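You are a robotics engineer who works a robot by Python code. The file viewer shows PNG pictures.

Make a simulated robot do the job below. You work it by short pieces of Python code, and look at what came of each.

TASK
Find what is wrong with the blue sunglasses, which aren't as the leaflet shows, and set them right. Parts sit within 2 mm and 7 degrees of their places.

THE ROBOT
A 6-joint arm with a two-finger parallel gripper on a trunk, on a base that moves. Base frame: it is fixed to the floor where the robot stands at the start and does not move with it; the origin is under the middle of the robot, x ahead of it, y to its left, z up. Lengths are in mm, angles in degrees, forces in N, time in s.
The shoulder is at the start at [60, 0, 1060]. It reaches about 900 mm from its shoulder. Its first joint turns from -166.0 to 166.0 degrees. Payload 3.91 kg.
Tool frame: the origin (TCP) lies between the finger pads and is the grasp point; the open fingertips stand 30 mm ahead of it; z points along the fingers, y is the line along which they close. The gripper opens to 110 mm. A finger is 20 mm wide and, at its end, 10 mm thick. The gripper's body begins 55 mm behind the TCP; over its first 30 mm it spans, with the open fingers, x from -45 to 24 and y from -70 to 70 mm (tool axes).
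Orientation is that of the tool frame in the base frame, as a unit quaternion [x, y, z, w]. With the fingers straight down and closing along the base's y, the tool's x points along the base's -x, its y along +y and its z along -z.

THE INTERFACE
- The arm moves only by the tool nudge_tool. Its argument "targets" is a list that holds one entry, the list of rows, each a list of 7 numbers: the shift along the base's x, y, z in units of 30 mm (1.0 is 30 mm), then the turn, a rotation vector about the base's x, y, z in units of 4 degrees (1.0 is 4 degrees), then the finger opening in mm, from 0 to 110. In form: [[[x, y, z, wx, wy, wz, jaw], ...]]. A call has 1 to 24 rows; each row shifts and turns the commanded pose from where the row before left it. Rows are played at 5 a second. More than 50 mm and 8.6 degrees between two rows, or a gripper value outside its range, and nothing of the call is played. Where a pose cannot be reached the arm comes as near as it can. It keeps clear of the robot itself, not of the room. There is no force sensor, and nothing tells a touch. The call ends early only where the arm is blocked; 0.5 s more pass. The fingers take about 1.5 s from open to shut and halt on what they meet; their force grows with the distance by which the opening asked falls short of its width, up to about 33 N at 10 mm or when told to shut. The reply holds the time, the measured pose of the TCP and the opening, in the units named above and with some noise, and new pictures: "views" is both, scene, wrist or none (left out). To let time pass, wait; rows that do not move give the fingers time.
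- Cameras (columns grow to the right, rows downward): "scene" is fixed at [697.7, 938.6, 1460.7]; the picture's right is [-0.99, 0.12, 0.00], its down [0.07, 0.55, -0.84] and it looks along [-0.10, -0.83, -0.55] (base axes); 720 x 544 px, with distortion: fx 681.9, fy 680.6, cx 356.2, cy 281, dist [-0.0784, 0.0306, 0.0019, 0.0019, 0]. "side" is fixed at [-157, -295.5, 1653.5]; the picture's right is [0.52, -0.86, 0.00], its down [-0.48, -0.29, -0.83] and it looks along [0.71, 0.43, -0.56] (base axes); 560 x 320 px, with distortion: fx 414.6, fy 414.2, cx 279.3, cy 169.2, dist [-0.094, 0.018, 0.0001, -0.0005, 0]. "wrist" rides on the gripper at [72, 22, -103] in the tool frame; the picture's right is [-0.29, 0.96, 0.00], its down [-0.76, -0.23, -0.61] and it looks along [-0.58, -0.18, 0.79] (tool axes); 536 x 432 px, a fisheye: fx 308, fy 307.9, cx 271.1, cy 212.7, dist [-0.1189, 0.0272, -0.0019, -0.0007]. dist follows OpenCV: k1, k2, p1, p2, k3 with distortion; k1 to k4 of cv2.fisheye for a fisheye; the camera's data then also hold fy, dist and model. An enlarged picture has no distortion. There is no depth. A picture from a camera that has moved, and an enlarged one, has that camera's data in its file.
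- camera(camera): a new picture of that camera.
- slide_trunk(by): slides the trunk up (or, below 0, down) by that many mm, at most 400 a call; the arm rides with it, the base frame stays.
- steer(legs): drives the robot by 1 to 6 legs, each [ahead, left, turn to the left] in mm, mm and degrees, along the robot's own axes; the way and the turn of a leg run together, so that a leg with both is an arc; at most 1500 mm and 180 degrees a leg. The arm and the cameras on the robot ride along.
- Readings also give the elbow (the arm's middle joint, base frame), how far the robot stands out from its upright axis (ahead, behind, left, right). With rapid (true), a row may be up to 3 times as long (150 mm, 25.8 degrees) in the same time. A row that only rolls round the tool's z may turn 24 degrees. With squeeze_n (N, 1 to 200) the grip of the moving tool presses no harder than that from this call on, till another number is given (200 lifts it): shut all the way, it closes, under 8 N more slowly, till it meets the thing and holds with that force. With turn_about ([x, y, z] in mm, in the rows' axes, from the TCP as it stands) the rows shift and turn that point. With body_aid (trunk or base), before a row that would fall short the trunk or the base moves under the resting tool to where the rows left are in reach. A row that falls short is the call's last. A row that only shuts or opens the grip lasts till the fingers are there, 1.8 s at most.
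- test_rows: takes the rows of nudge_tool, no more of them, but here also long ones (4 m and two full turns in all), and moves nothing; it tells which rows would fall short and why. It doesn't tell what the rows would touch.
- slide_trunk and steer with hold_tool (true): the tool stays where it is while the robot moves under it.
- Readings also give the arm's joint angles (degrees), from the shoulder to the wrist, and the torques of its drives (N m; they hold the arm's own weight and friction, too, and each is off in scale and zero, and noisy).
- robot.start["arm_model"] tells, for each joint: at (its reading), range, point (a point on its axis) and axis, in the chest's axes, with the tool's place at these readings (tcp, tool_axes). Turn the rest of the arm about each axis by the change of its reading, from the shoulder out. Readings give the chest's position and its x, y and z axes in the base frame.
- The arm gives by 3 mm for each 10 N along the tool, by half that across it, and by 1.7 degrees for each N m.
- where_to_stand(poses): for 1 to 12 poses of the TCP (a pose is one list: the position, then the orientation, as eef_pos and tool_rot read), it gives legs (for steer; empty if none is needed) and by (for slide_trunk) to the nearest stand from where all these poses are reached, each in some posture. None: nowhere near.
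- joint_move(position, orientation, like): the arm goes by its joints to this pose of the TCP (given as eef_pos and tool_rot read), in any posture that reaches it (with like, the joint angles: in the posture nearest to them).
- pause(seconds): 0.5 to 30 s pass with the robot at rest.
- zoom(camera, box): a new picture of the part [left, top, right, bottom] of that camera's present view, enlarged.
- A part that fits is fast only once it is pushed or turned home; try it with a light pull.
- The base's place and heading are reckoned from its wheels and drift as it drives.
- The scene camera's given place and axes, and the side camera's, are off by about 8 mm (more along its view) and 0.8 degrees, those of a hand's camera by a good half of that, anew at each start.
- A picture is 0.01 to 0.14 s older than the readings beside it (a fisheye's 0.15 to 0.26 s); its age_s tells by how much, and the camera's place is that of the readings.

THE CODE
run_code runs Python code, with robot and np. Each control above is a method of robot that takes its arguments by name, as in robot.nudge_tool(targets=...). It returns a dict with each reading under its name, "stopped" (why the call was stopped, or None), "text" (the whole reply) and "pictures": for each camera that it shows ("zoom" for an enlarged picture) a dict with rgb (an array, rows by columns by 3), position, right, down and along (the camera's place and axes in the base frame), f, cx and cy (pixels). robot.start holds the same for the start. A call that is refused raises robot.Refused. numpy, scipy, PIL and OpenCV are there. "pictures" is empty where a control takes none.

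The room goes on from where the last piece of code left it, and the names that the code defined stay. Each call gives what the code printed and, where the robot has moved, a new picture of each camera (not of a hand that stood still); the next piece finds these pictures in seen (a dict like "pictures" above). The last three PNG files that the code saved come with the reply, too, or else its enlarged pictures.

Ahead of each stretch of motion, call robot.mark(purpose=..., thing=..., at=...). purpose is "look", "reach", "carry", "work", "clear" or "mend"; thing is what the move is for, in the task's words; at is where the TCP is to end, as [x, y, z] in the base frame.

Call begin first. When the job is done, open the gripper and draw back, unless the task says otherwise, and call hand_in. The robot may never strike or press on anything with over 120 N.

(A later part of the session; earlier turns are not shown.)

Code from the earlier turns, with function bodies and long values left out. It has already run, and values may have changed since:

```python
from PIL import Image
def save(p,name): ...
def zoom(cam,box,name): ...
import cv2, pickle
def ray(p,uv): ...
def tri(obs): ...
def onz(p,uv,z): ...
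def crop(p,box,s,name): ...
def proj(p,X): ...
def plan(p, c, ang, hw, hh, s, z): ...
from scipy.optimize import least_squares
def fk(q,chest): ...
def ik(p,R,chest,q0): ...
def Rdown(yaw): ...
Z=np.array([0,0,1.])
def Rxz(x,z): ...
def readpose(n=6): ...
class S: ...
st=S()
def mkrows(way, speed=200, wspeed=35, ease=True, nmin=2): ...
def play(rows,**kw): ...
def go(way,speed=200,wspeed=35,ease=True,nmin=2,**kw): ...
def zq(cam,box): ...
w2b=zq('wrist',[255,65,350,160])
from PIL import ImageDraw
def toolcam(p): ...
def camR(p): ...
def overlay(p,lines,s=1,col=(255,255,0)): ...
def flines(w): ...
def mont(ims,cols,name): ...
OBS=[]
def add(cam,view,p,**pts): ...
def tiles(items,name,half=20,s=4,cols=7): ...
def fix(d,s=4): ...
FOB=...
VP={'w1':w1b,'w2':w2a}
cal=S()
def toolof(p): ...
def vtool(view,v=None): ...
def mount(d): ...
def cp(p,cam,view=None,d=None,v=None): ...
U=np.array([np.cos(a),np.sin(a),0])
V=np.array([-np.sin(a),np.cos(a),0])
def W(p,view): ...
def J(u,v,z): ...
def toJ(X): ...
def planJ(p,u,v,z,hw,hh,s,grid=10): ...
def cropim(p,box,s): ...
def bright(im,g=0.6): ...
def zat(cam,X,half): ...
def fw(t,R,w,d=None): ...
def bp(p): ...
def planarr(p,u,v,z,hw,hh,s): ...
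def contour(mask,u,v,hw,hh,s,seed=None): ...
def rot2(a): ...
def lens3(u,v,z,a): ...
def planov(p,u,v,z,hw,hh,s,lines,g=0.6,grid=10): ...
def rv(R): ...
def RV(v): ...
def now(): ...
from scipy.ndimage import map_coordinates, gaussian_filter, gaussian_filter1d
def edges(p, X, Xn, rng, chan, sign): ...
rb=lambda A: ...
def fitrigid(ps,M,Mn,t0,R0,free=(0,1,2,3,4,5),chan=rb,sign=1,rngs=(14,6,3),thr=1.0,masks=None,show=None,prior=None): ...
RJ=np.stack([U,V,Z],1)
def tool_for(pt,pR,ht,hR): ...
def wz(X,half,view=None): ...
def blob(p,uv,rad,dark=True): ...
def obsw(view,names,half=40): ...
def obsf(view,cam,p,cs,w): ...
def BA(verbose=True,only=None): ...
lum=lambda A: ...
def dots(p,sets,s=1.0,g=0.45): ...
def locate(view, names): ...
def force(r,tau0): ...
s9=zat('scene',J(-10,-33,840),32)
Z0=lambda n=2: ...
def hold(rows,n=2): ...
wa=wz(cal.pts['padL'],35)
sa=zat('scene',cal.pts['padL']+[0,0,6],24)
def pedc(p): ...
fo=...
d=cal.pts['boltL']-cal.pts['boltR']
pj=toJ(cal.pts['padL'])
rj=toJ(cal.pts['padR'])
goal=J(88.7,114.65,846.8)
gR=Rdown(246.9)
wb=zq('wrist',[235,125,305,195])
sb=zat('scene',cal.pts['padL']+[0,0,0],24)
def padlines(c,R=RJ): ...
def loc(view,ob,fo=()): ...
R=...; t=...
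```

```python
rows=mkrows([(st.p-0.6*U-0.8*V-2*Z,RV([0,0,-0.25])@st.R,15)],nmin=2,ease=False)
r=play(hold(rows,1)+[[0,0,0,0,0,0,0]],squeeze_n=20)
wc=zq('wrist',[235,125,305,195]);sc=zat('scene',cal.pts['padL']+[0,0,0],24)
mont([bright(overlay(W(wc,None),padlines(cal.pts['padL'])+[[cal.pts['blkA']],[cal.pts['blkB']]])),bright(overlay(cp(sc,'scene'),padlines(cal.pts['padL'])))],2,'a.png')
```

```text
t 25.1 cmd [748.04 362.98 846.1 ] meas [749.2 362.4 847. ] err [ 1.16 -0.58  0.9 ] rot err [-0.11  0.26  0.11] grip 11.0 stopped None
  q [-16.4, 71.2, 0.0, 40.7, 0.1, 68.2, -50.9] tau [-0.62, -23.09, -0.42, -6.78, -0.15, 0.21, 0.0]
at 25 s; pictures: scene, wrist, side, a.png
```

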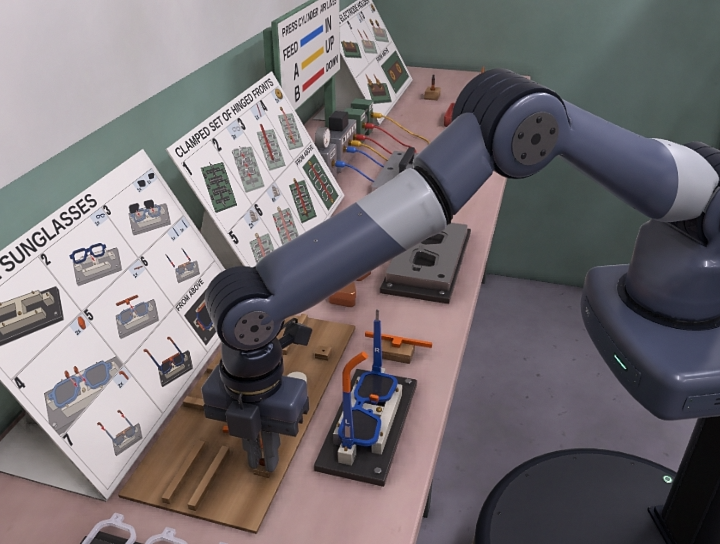

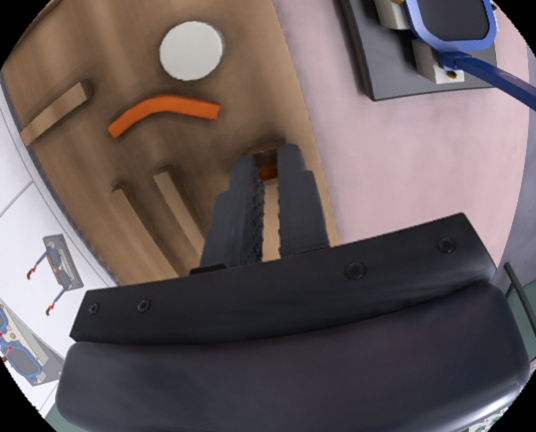

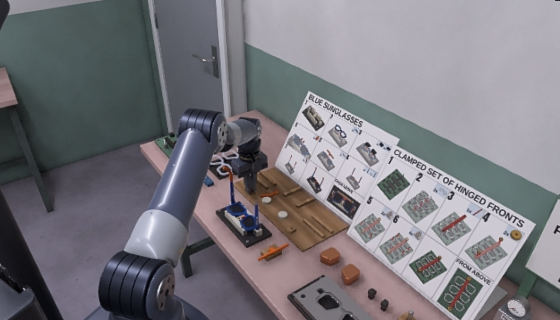

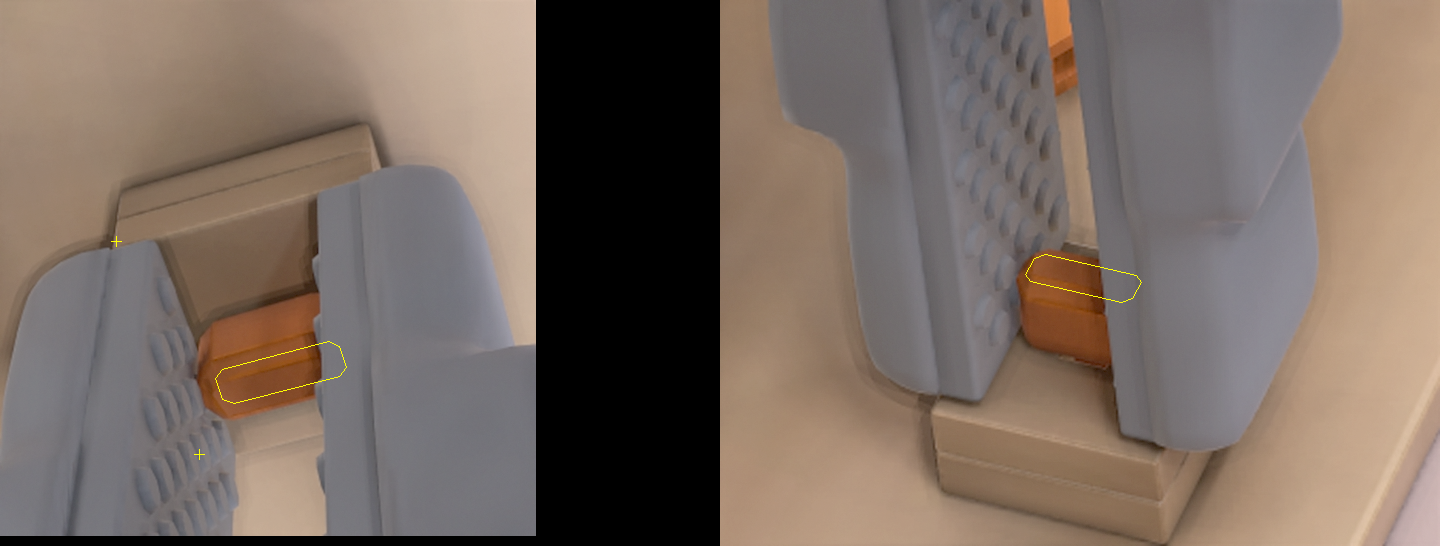

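```python
hj=toJ(cal.pts['holeL'])
robot.mark(purpose='carry',thing='left nose pad of the blue sunglasses',at=list(map(float,J(hj[0],hj[1],868.5))))
Rq=RV([0,-0.15,0.1])@Rdown(246.9)
rows=mkrows([(st.p+9*Z,st.R,0)],speed=25,ease=False)
p_=st.p.copy();st.p=p_+9*Z
rows+=mkrows([(J(90,100,885),Rq,0),(J(90,40,900),Rq,0),(J(60,11,900),Rq,0),(J(0,11,893),Rq,0),(J(hj[0]-0.6,hj[1]+0.3,878),Rq,0)],speed=110);st.p=p_
print(len(rows),robot.test_rows(targets=[rows])['text'])
r=play(hold(rows))
now()
wd=zq('wrist',[235,115,305,185]);sd=zat('scene',cal.pts['holeL']+[0,0,8],24);dd=zat('side',cal.pts['holeL']+[0,0,8],20)
mont([bright(Image.fromarray(p['rgb'])) for p in (wd,sd,dd)],2,'a.png')
```

```text
15 every row is in reach
t 28.6 cmd [610.75 309.62 878.  ] meas [613.1 310.1 877.7] err [ 2.35  0.48 -0.3 ] rot err [ 0.13  0.37 -0.26] grip 11.0 stopped None
  q [-14.8, 48.6, 0.0, 81.5, 0.3, 50.0, -52.2] tau [-0.2, -17.68, -0.47, -5.31, -0.03, 0.19, -0.05]
cam-read [612.78 308.76 877.1 ] J [-15.56  11.06 877.1 ] read J [-15.79  12.41 877.7 ] cmd J [-17.77  11.05 878.  ] rot err [ 0.13  0.54 -0.29]
at 29 s; pictures: scene, wrist, side, a.png
```

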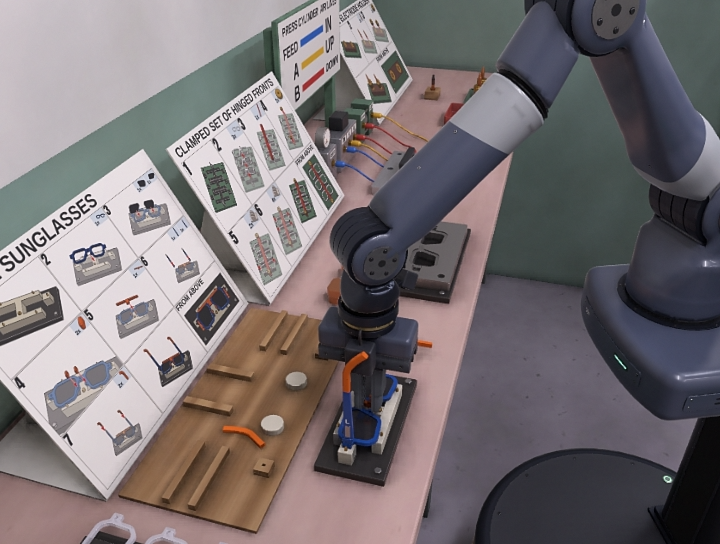

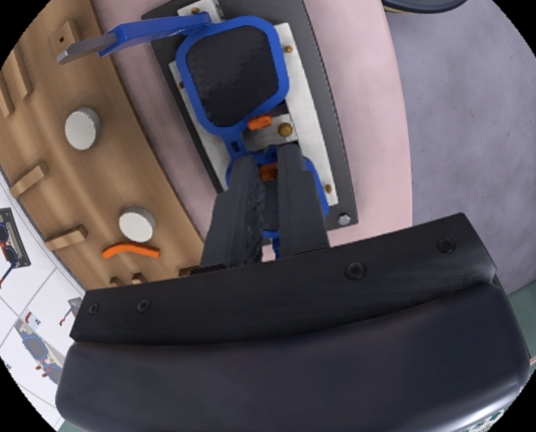

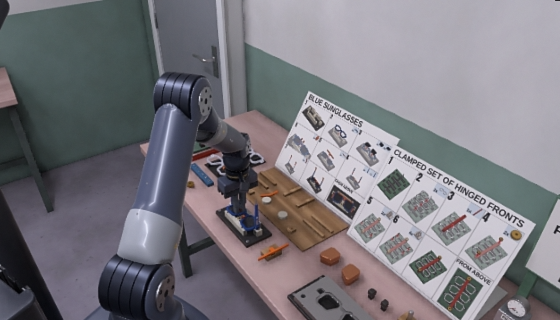

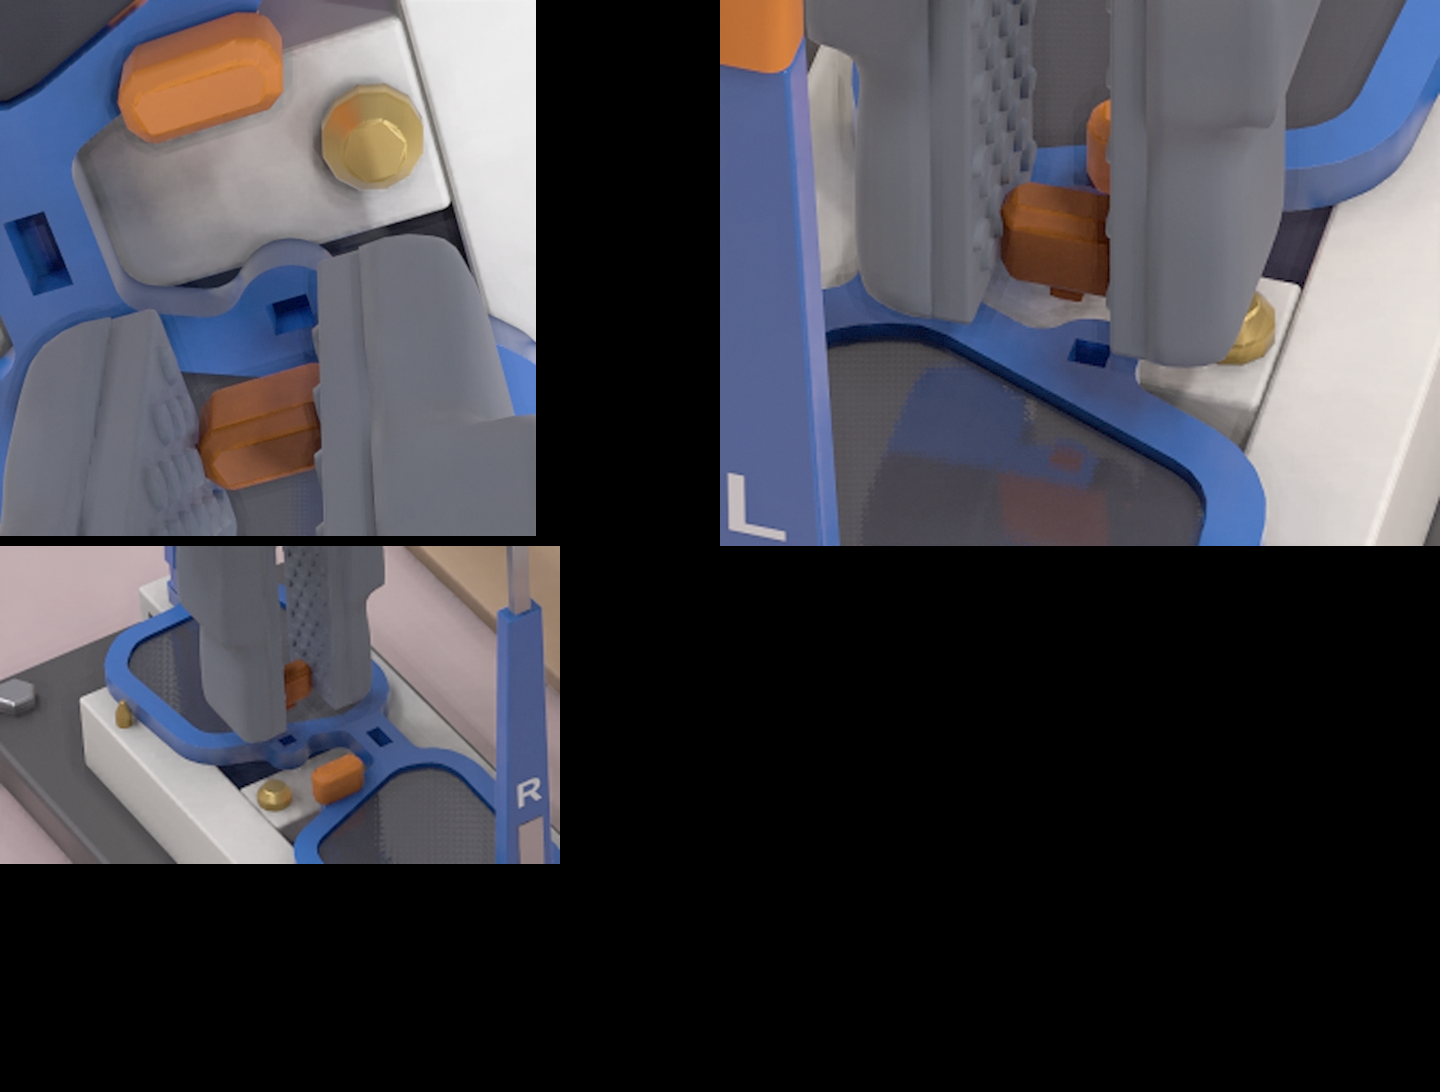

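```python
n0=len(OBS);T=obsw('wd',['holeB','boltL']);VP['wd']=wd
add('wrist','wd',wd,cpin=(376,149),padR=(205,106))
wp=wz(cal.pts['ped'],35);add('wrist','wd',wp,ped=pedc(W(wp,None)))
add('side','d',dd,holeB=(379,737-546),holeL=(287,740.5-546),cpin=(275,787-546),boltL=(16,692-546))
fo=[('scene','wd',sd,-1,-1,11,(252,322)),('scene','wd',sd,-1,1,11,(393,352)),('side','wd',dd,1,1,11,(286,731-546))]
tiles([(bp(o[2]),o[4],f'{n0+i} {o[1]} {o[3]}') for i,o in enumerate(OBS[n0:])]+[(bp(o[2]),o[6],f'{o[0]} {o[3]} {o[4]}') for o in fo],'a.png',half=45,s=3,cols=4)
```

```text
fit n 89 med 0.3 dx [-4.14 -1.3   2.48  0.    0.    0.  ]
at 29 s; pictures: a.png
```

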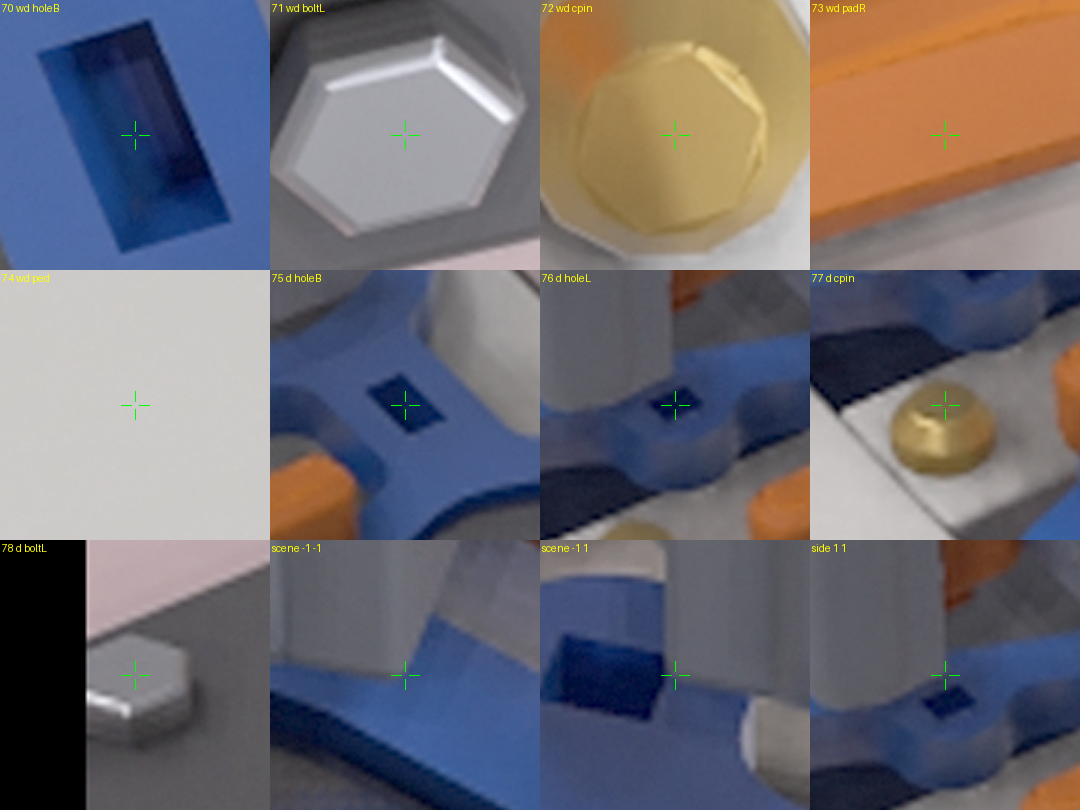

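```python
fix({71:(-3,10),72:(-3,4),73:(-3,-3),77:(-1,-2),78:(-3,-4)},3)
for o,dv in zip(fo,[(-1,3),(-7,8),(0,0)]): FOB.append(o[:6]+(np.array(o[6])+np.array(dv)/3,))
BA(False);zt=cal.pts['holeB'][2];hj=toJ(cal.pts['holeL']);print(hj,cal.d['wrist'].round(2))
t,R=vtool('wd');print('tool',toJ(t),'cmd',toJ(st.p),rv(R@st.R.T).round(2),rv(R@Rdown(246.9).T).round(2))
def octa(a,b,c,z): return np.array([(a,b-c,z),(a,c-b,z),(a-c,-b,z),(c-a,-b,z),(-a,c-b,z),(-a,b-c,z),(c-a,b,z),(a-c,b,z),(a,b-c,z)])
PADM=[octa(4.7,1.5,.7,0),octa(5.9,2.6,1.3,-1.2),octa(5.9,2.6,1.3,-6.9),octa(1.4,1.1,0.01,-11.5)]
def place(M,c,R): return [m@R.T+c for m in M]
c=tri([(W(wd,'wd'),(210,470)),(cp(sd,'scene'),(300,190))]);print(c,toJ(c[0]))
pc=t+R@np.array([0.3,0.1,23.8]);print(toJ(pc))
mont([bright(overlay(p,place(PADM,pc,RJ),1.3)) for p in (W(wd,'wd'),cp(sd,'scene'))]+[bright(overlay(p,place(PADM,cal.pts['padL'],RJ),1.3)) for p in (W(wa,'wa'),cp(sa,'scene'))],2,'a.png')
```

```text
cost 101.0925812816502 n 162
fingers [ 1.  -0.5 -0.5  1.4 -0.1 -1.1 -0.6 -0.7]
[-17.2   10.84 836.45] [-1.29  0.79  0.49  0.49 -0.    0.18]
tool [-15.41  11.95 877.47] cmd [-17.83  11.25 878.  ] [ 0.13  0.42 -0.34] [ 0.13  0.27 -0.24]
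(array([617.5, 307.5, 854.9]), [0.3, 0.3]) [-10.79  11.95 854.9 ]
[-15.64  11.66 853.67]
at 29 s; pictures: a.png
```

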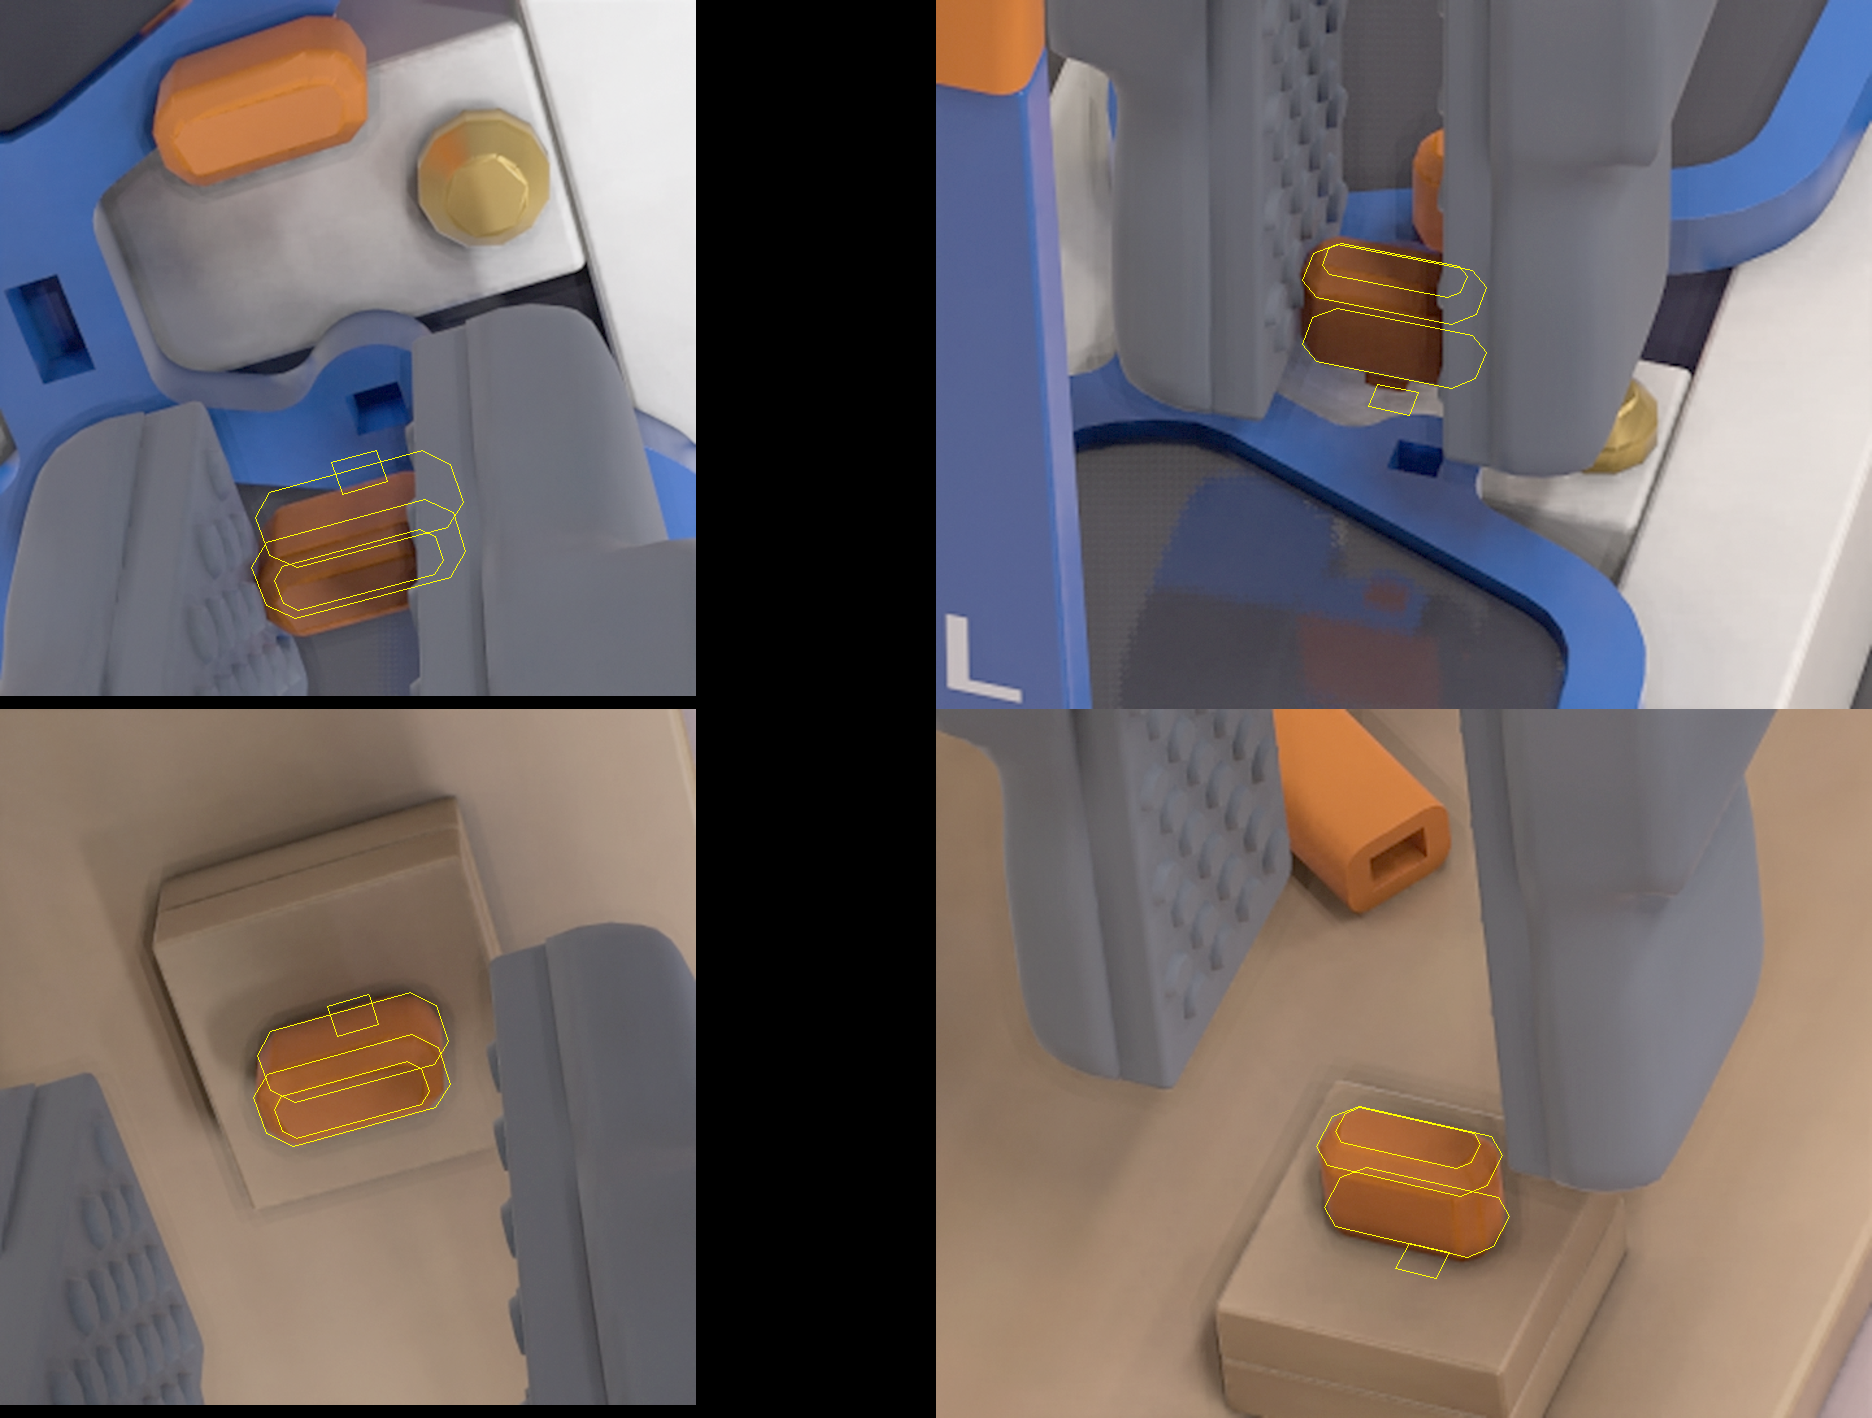

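```python
from scipy.spatial import ConvexHull
def omask(p):
    A=gaussian_filter(p['rgb'].astype(float),(0.8,0.8,0));return (A[...,0]-A[...,1])/(A[...,0]+A[...,1]+5)
def sil(p,seed,thr=0.27,excl=None):
    m=(omask(p)>thr).astype(np.uint8);n,lab=cv2.connectedComponents(m,connectivity=4)
    c=max(cv2.findContours((lab==lab[int(seed[1]),int(seed[0])]).astype(np.uint8),cv2.RETR_EXTERNAL,cv2.CHAIN_APPROX_NONE)[0],key=len)[:,0].astype(float)
    if excl is not None: c=c[~excl(c[:,0],c[:,1])]
    return c[::2]
def hulldist(uv,pts):
    h=ConvexHull(uv).equations;return (pts@h[:,:2].T+h[:,2]).max(1)
def padpts(q): a,b,c,zt_,zb_=q;return np.vstack([octa(a-1.2,b-1.1,.7,0),octa(a,b,c,-zt_),octa(a,b,c,-zb_)])
Sa=[(W(wa,'wa'),sil(wa,(270,280))),(cp(sa,'scene'),sil(sa,(367,370)))]
def f(x): return np.concatenate([hulldist(proj(p,padpts(x[:5])@RJ.T+cal.pts['padL']+x[5:8]),c) for p,c in Sa]+[(x[:5]-[5.9,2.6,1.3,1.2,6.9])*5,x[5:]*5])
s=least_squares(f,[5.9,2.6,1.3,1.2,6.9,0,0,0],loss='soft_l1');pq=s.x[:5];print(s.x.round(2),np.abs(s.fun).mean())
Sd=[(W(wd,'wd'),sil(wd,(260,430),excl=lambda x,y:x>308)),(cp(sd,'scene'),sil(sd,(340,240),excl=lambda x,y:(x>380)|((y>283)&(x>325)&(x<370))))]
def fitsil(S,M,c0,R0,pri=(2,2,2,5,1,4)):
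    def f(x): return np.concatenate([hulldist(proj(p,M@(RJ@RV(x[3:])@RJ.T@R0).T+c0+RJ@x[:3]),c) for p,c in S]+[x/np.array(pri)*3])
    s=least_squares(f,np.zeros(6),loss='soft_l1');x=s.x;print('sil',x.round(2),np.abs(s.fun).mean().round(2));return c0+RJ@x[:3],RJ@RV(x[3:])@RJ.T@R0
pc,pR=fitsil(Sd,padpts(pq),pc,RJ);print('top',toJ(pc),'peg',toJ(pc-10*pR[:,2]))
def ovs(p,c,M,s=1.3):
    im=bright(overlay(p,M,s));d=ImageDraw.Draw(im)
    for x,y in c[::3]: d.point(((x+.5)*s,(y+.5)*s),fill=(0,255,0))
    return im
PADM=[octa(pq[0]-1.2,pq[1]-1.1,.7,0),octa(*pq[:3],-pq[3]),octa(*pq[:3],-pq[4]),octa(1.25,1.,0.01,-10.3)]
mont([ovs(p,c,place(PADM,pc,pR)) for p,c in Sd]+[bright(overlay(cp(dd,'side'),place(PADM,pc,pR),1.3))],2,'a.png')
```

```text
[ 5.71  2.54  1.33  1.11  7.39  0.11 -0.02 -0.12] 0.5684157744424079
sil [0.12 0.29 1.3  3.25 1.78 1.41] 7.3
top [-15.52  11.95 854.98] peg [-15.83  12.51 845.  ]
at 29 s; pictures: a.png
```

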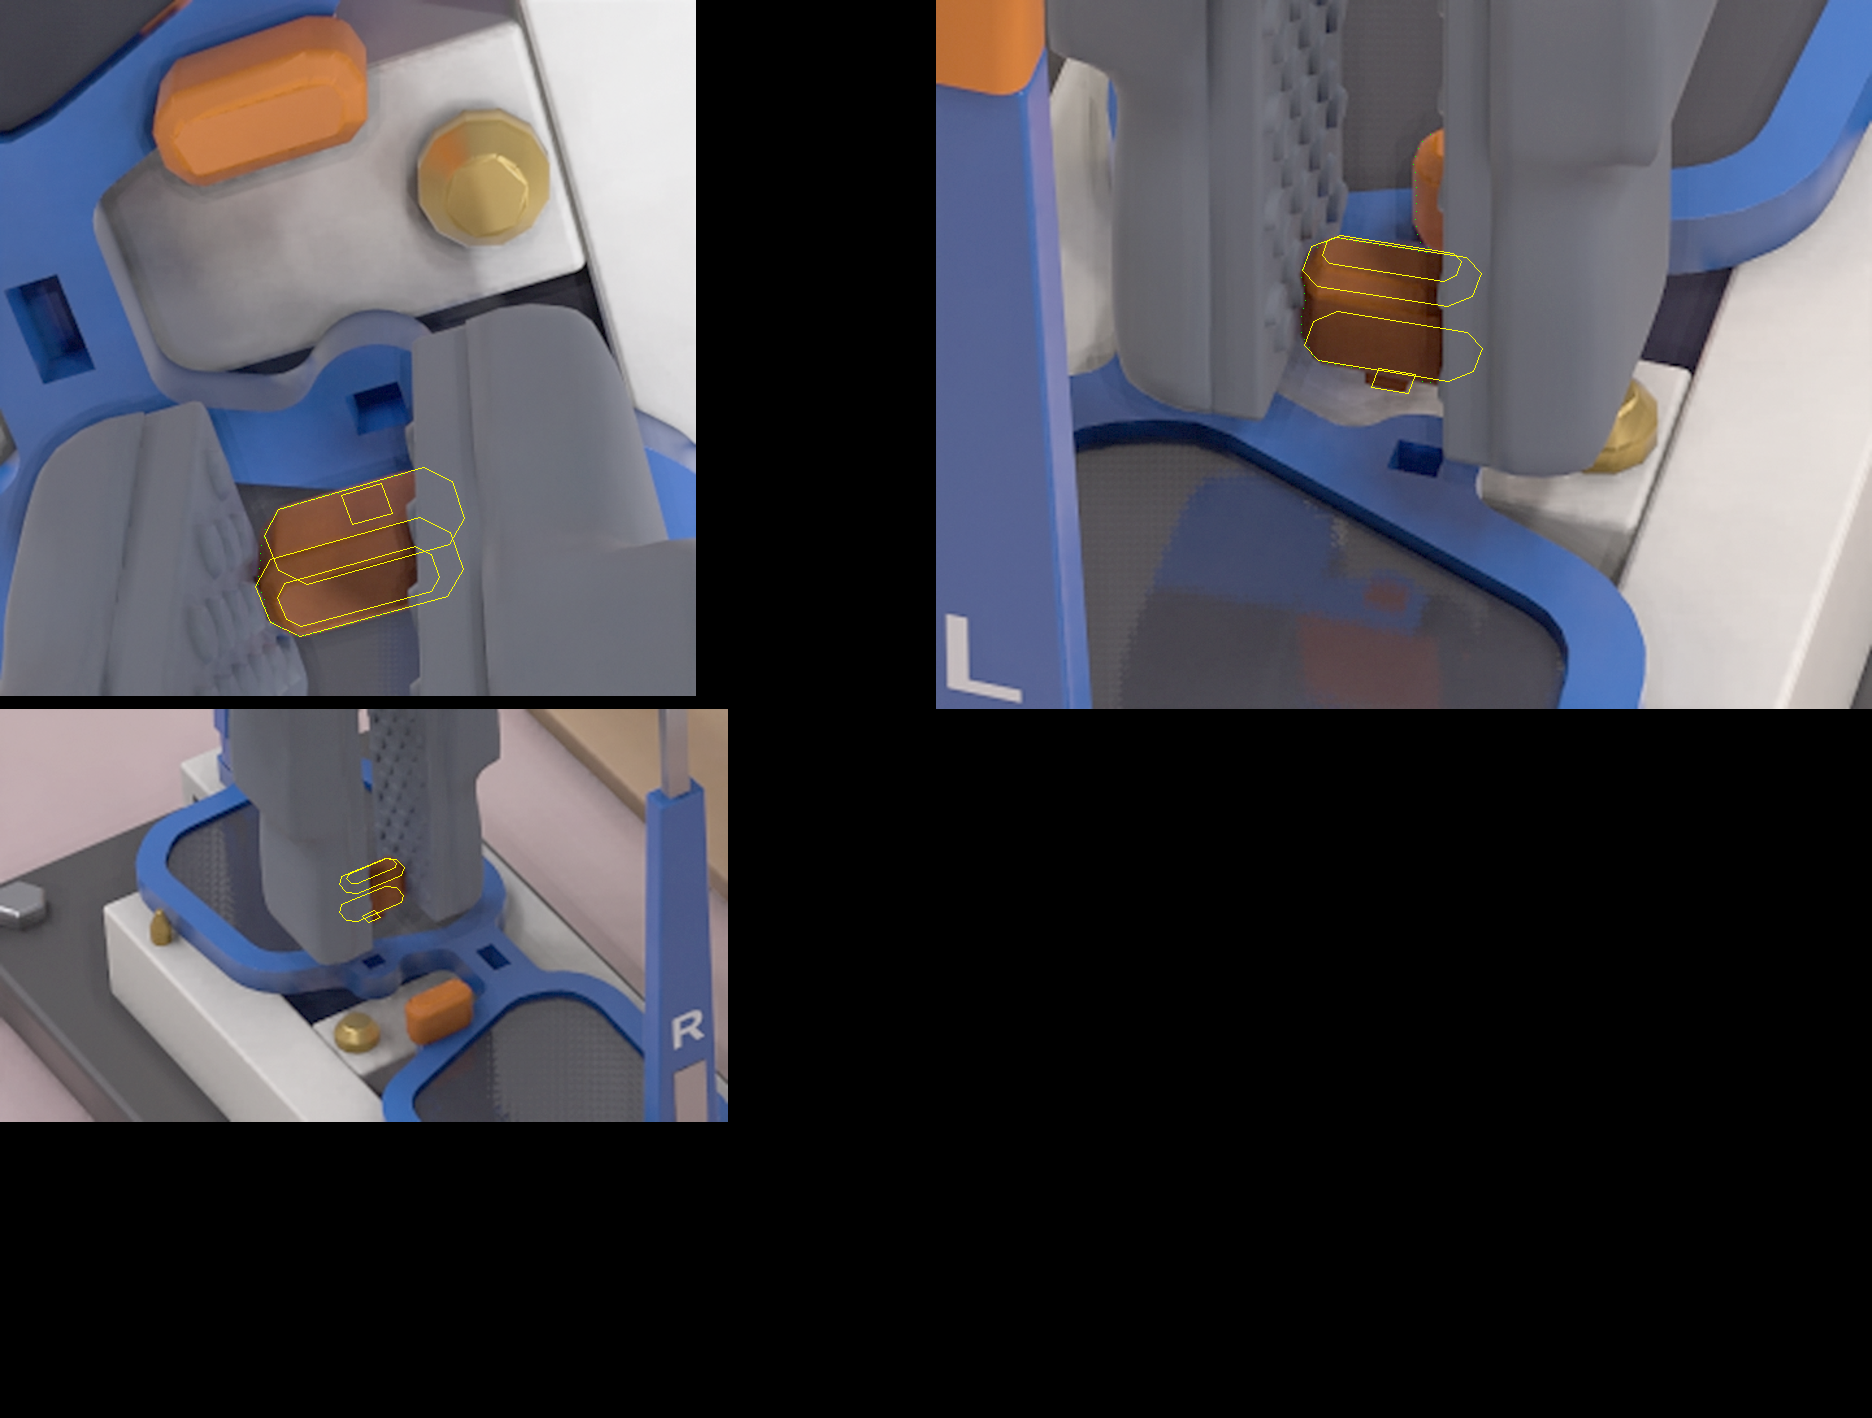

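```python
Sd=[Sd[0],(cp(sd,'scene'),sil(sd,(340,240),excl=lambda x,y:(x>380)|((y>283)&(x>325)&(x<370))|((x>355)&(y<200))))]
pc,pR=fitsil(Sd,padpts(pq),pc,RJ,pri=(2,2,2,5,1,3));print('top',toJ(pc),'peg',toJ(pc-10.3*pR[:,2]))
t,R=vtool('wd');pt_=R.T@(pc-t);pRt=R.T@pR;print('pad top in tool',pt_)
mont([ovs(p,c,place(PADM,pc,pR)) for p,c in Sd],2,'a.png')
```

```text
sil [-0.1   0.14 -0.13  2.56  0.27  0.2 ] 0.58
top [-15.62  12.09 854.84] peg [-15.67  12.55 844.55]
pad top in tool [-0.12759599  0.08884487 22.63023004]
at 29 s; pictures: a.png
```

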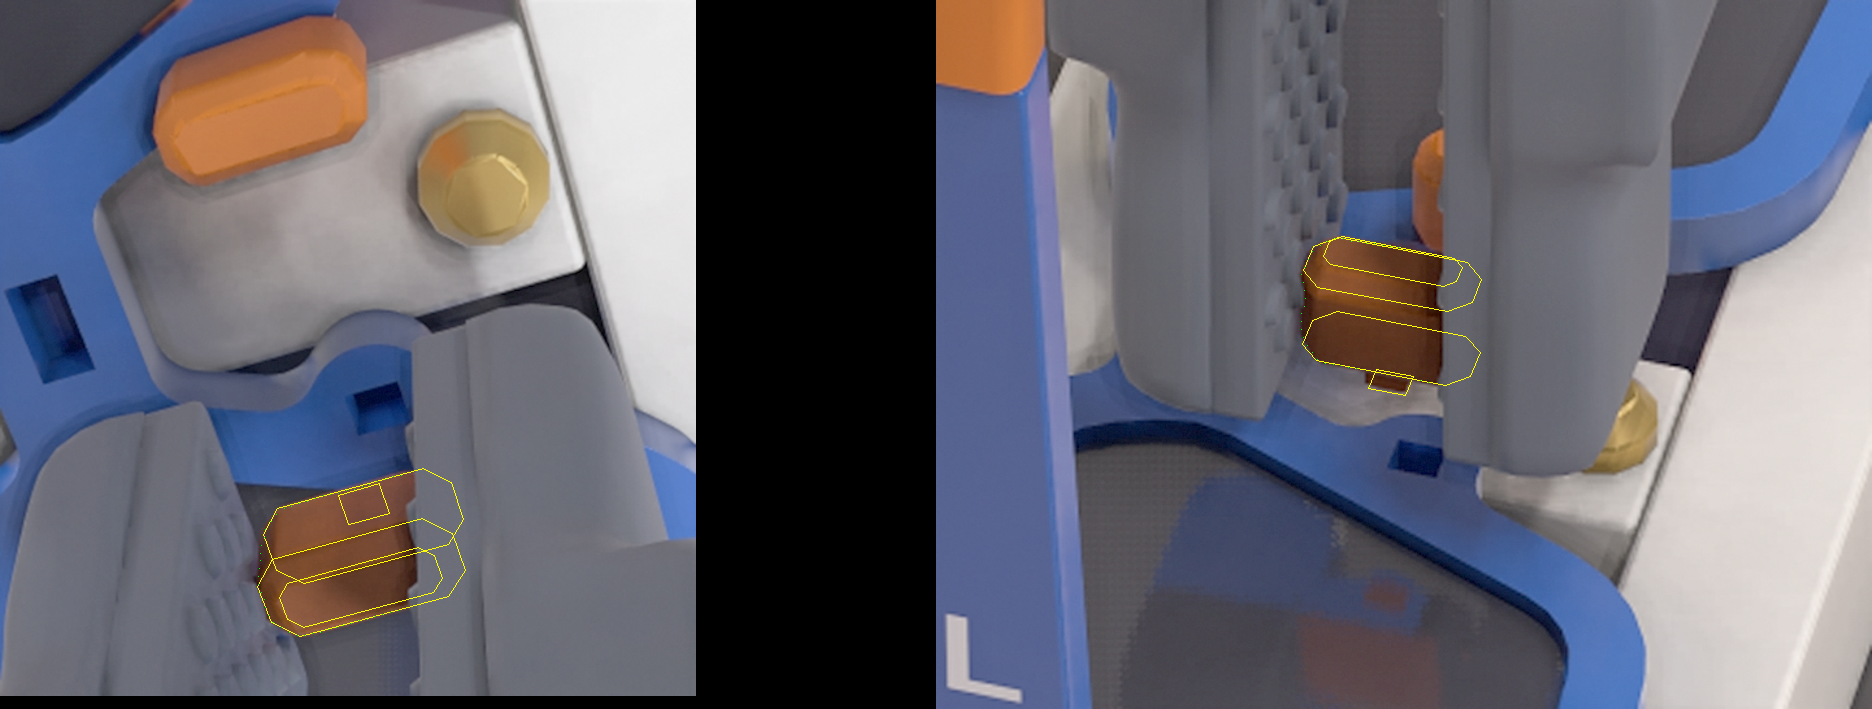

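```python
def about(pivot_from,pivot_to,dR,t):
    # new commanded pose so that the held point goes from -> to, turning by dR
    nt=pivot_to+dR@(t-pivot_from);return st.p+(nt-t),dR@st.R
peg=pc-10.2*pR[:,2]
p1,R1=about(peg,J(hj[0],hj[1],838.4),RV(-1.0*U-0.3*V),t)
r=play(hold(mkrows([(p1,R1,0)],speed=15,nmin=3),3))
def padcheck(view):
    global pc,pR,t,R
    w_=zq('wrist',[235,115,305,185]);s_=zat('scene',cal.pts['holeL']+[0,0,5],18)
    n0=len(OBS);T=obsw(view,['holeB','boltL']);ob=[(o[2],o[3],o[4]+(np.array([-1,3.3]) if o[3]=='boltL' else 0)) for o in OBS[n0:]];del OBS[n0:]
    wp=wz(cal.pts['ped'],35);ob.append((wp,'ped',pedc(W(wp,None))))
    t,R=loc(view,ob);pc=t+R@pt_;pR=R@pRt;print('top',toJ(pc),'peg',toJ(pc-10.2*pR[:,2]),'hole',hj)
    H=[octa(1.7,1.4,0.01,0)@RJ.T+cal.pts['holeL']]
    ex=[[cal.pts[n]] for n in('cpin','padR','holeB')]
    mont([bright(overlay(p,place(PADM,pc,pR)[1:]+H+ex,1.3),0.5) for p in (W(w_,view),cp(s_,'scene'))],2,'a.png');return w_,s_,T
we,se,T=padcheck('we');tiles(T,'b.png',half=45,s=2,cols=2)
```

```text
t 30.3 cmd [608.73 309.25 871.75] meas [609.8 308.8 872.7] err [ 1.07 -0.45  0.95] rot err [ 0.02  0.32 -0.26] grip 11.0 stopped None
  q [-15.4, 49.0, 0.0, 82.0, -1.3, 49.3, -50.7] tau [-0.43, -18.01, -0.5, -4.78, -0.06, 0.12, -0.02]
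fit n 88 med 0.32 dx [-3.91 -1.12  3.43  0.    0.    0.  ]
we res [-1.3 -0.3  0.7  0.5  1.1 -0.1] v [ 0.61 -0.42  0.18  0.16  0.16  0.25] tool J [-16.97  10.43 872.67] cmd J [-19.54  10.13 871.75] rot err [ 0.11  0.36 -0.09] att [-0.93  0.33  0.02]
top [-17.03  10.17 850.04] peg [-17.02  10.45 839.84] hole [-17.2   10.84 836.45]
at 30 s; pictures: scene, wrist, side, a.png, b.png
```

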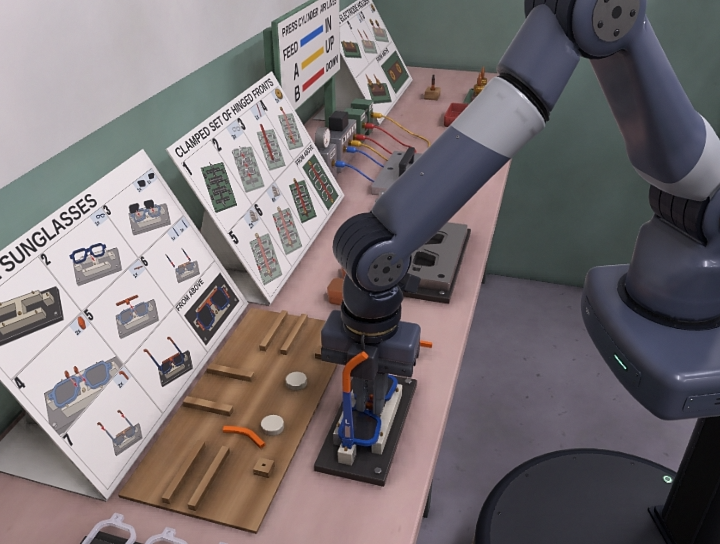

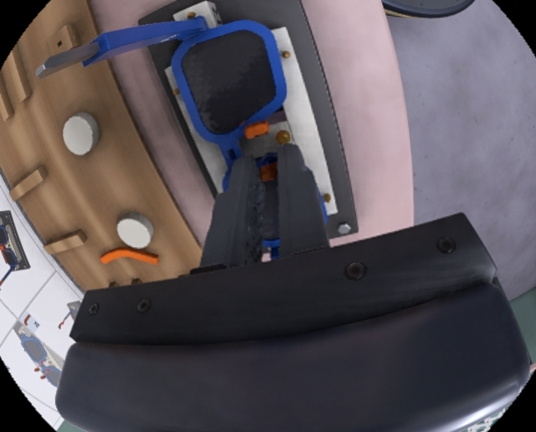

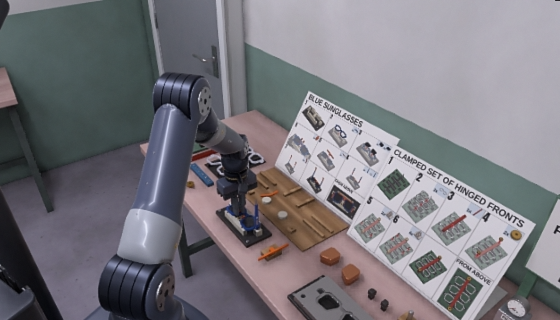

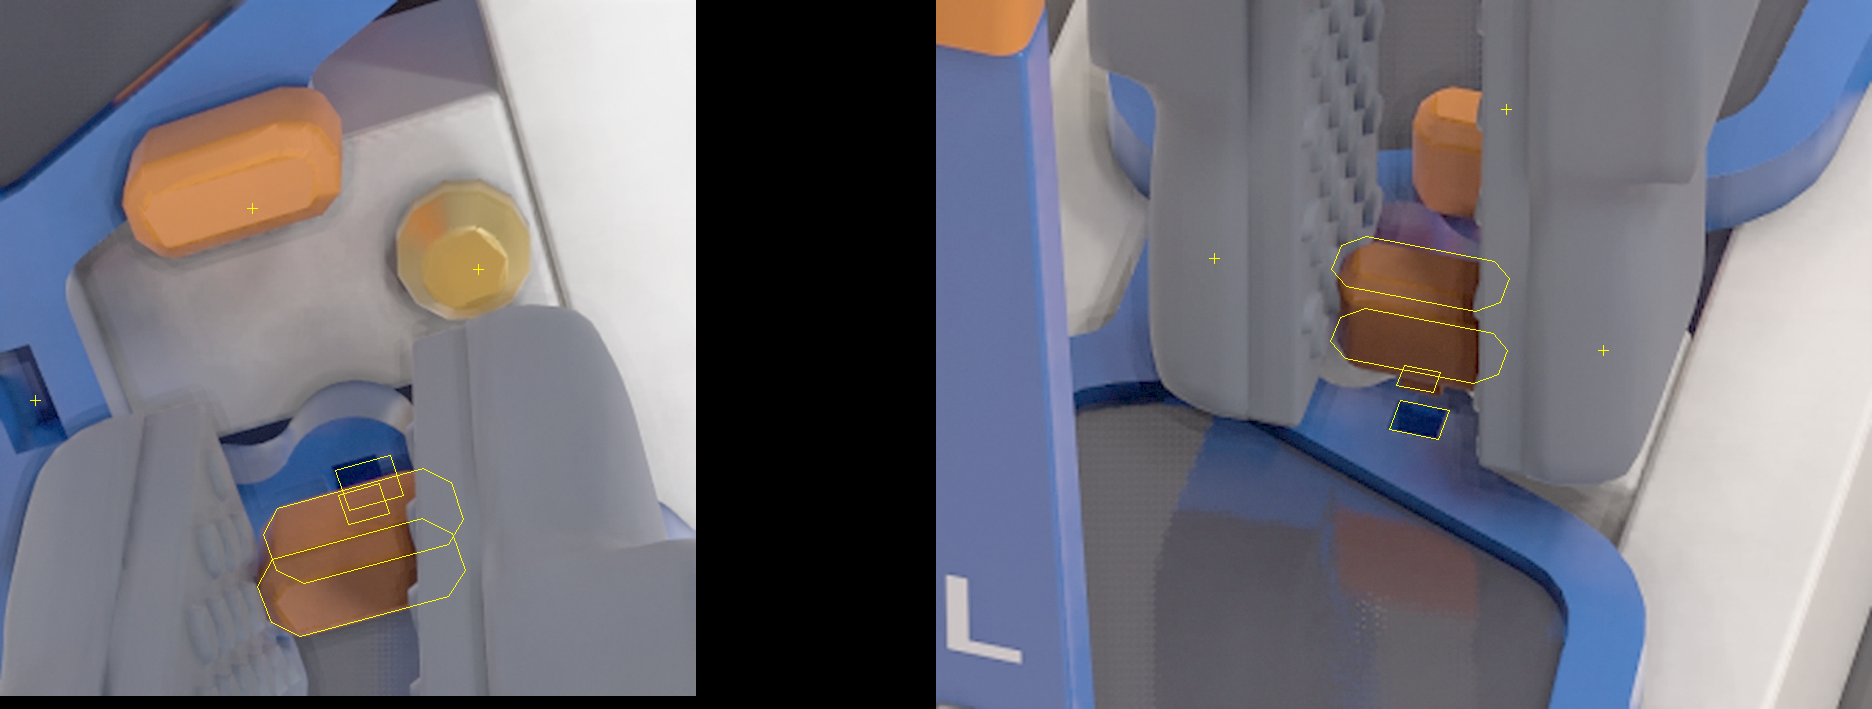

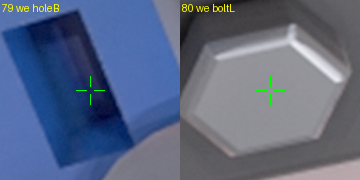

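```python
wp=wz(cal.pts['ped'],35)
ob=[(T[0][0],'holeB',T[0][1]+np.array([-22.5,-2])/2),(T[1][0],'boltL',T[1][1]+np.array([-3,6])/2),(wp,'ped',pedc(W(wp,None))),(we,'cpin',(358.3,206)),(we,'padR',(178.3,156))]
t,R=loc('we',ob,[('scene',se,-1,-1,11,((1297-936)/1.3,427/1.3)),('scene',se,-1,1,11,((1481-936)/1.3,464/1.3))])
pc=t+R@pt_;pR=R@pRt;print('top',toJ(pc),'peg',toJ(pc-10.2*pR[:,2]),'hole',hj)
H=[octa(1.7,1.4,0.01,0)@RJ.T+cal.pts['holeL']]
mont([bright(overlay(p,place(PADM,pc,pR)[1:]+H,1.3),0.5) for p in (W(we,'we'),cp(se,'scene'))],2,'a.png')
```

```text
fit n 88 med 0.38 dx [-3.92 -1.12  3.44  0.    0.    0.  ]
we res [-0.1 -0.7 -0.6  0.2  0.4  0.2 -1.4 -1.4  1.8  1.7  0.4  0.7 -0.2  0.8] v [ 0.07  0.42  0.01 -0.06 -0.03 -0.05] tool J [-17.8   10.98 872.5 ] cmd J [-19.54  10.13 871.75] rot err [-0.11  0.17 -0.38] att [-1.15  0.14 -0.28]
top [-17.76  10.67 849.87] peg [-17.7   10.92 839.67] hole [-17.2   10.84 836.45]
at 30 s; pictures: a.png
```

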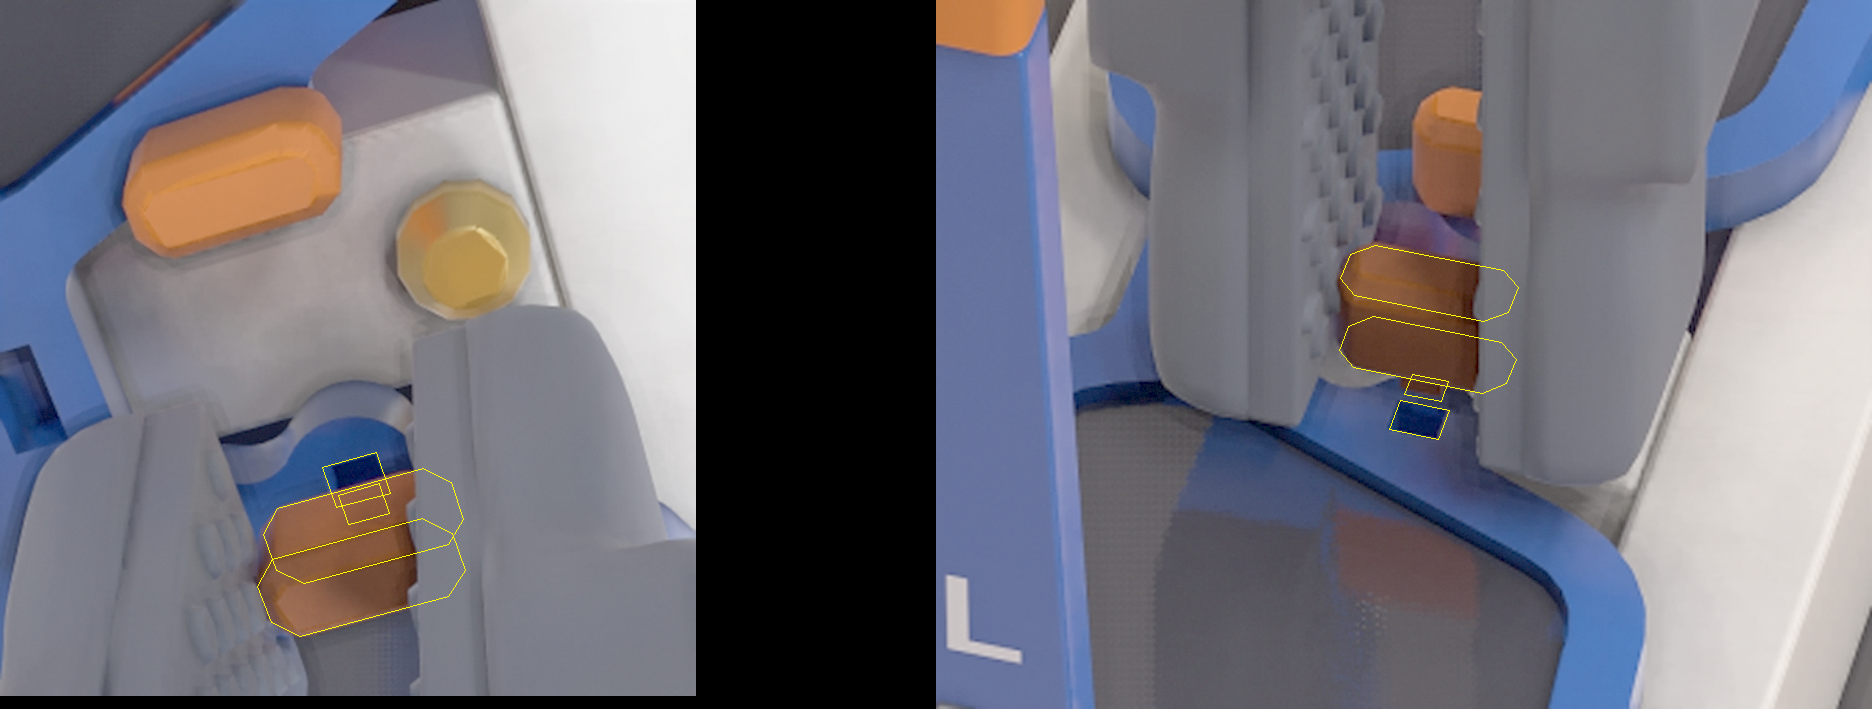

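```python
tau0=np.array(st.r['joint torques'])
r=play(hold(mkrows([(st.p+0.4*U-4.3*Z,st.R,0)],speed=8,ease=False),2));print(force(r,tau0))
wf=zq('wrist',[235,115,305,185]);sf=zat('scene',cal.pts['holeL']+[0,0,5],18);df=zat('side',cal.pts['holeL']+[0,0,5],14)
tgt=place(PADM,cal.pts['holeL']+[0,0,8],RJ)[1:3]
mont([bright(overlay(cp(sf,'scene'),H,1.3),0.5),bright(overlay(W(wf,None),[],1.3),0.5)],2,'a.png')
```

```text
t 31.6 cmd [609.1  309.09 867.45] meas [609.  308.1 869.4] err [-0.1  -0.99  1.95] rot err [ 0.05  0.07 -0.26] grip 11.0 stopped None
  q [-15.3, 49.3, 0.0, 82.3, -1.3, 48.7, -50.7] tau [-0.5, -17.53, -0.55, -4.07, -0.15, 0.14, 0.05]
[0.8 0.5 0.7]
at 32 s; pictures: scene, wrist, side, a.png
```

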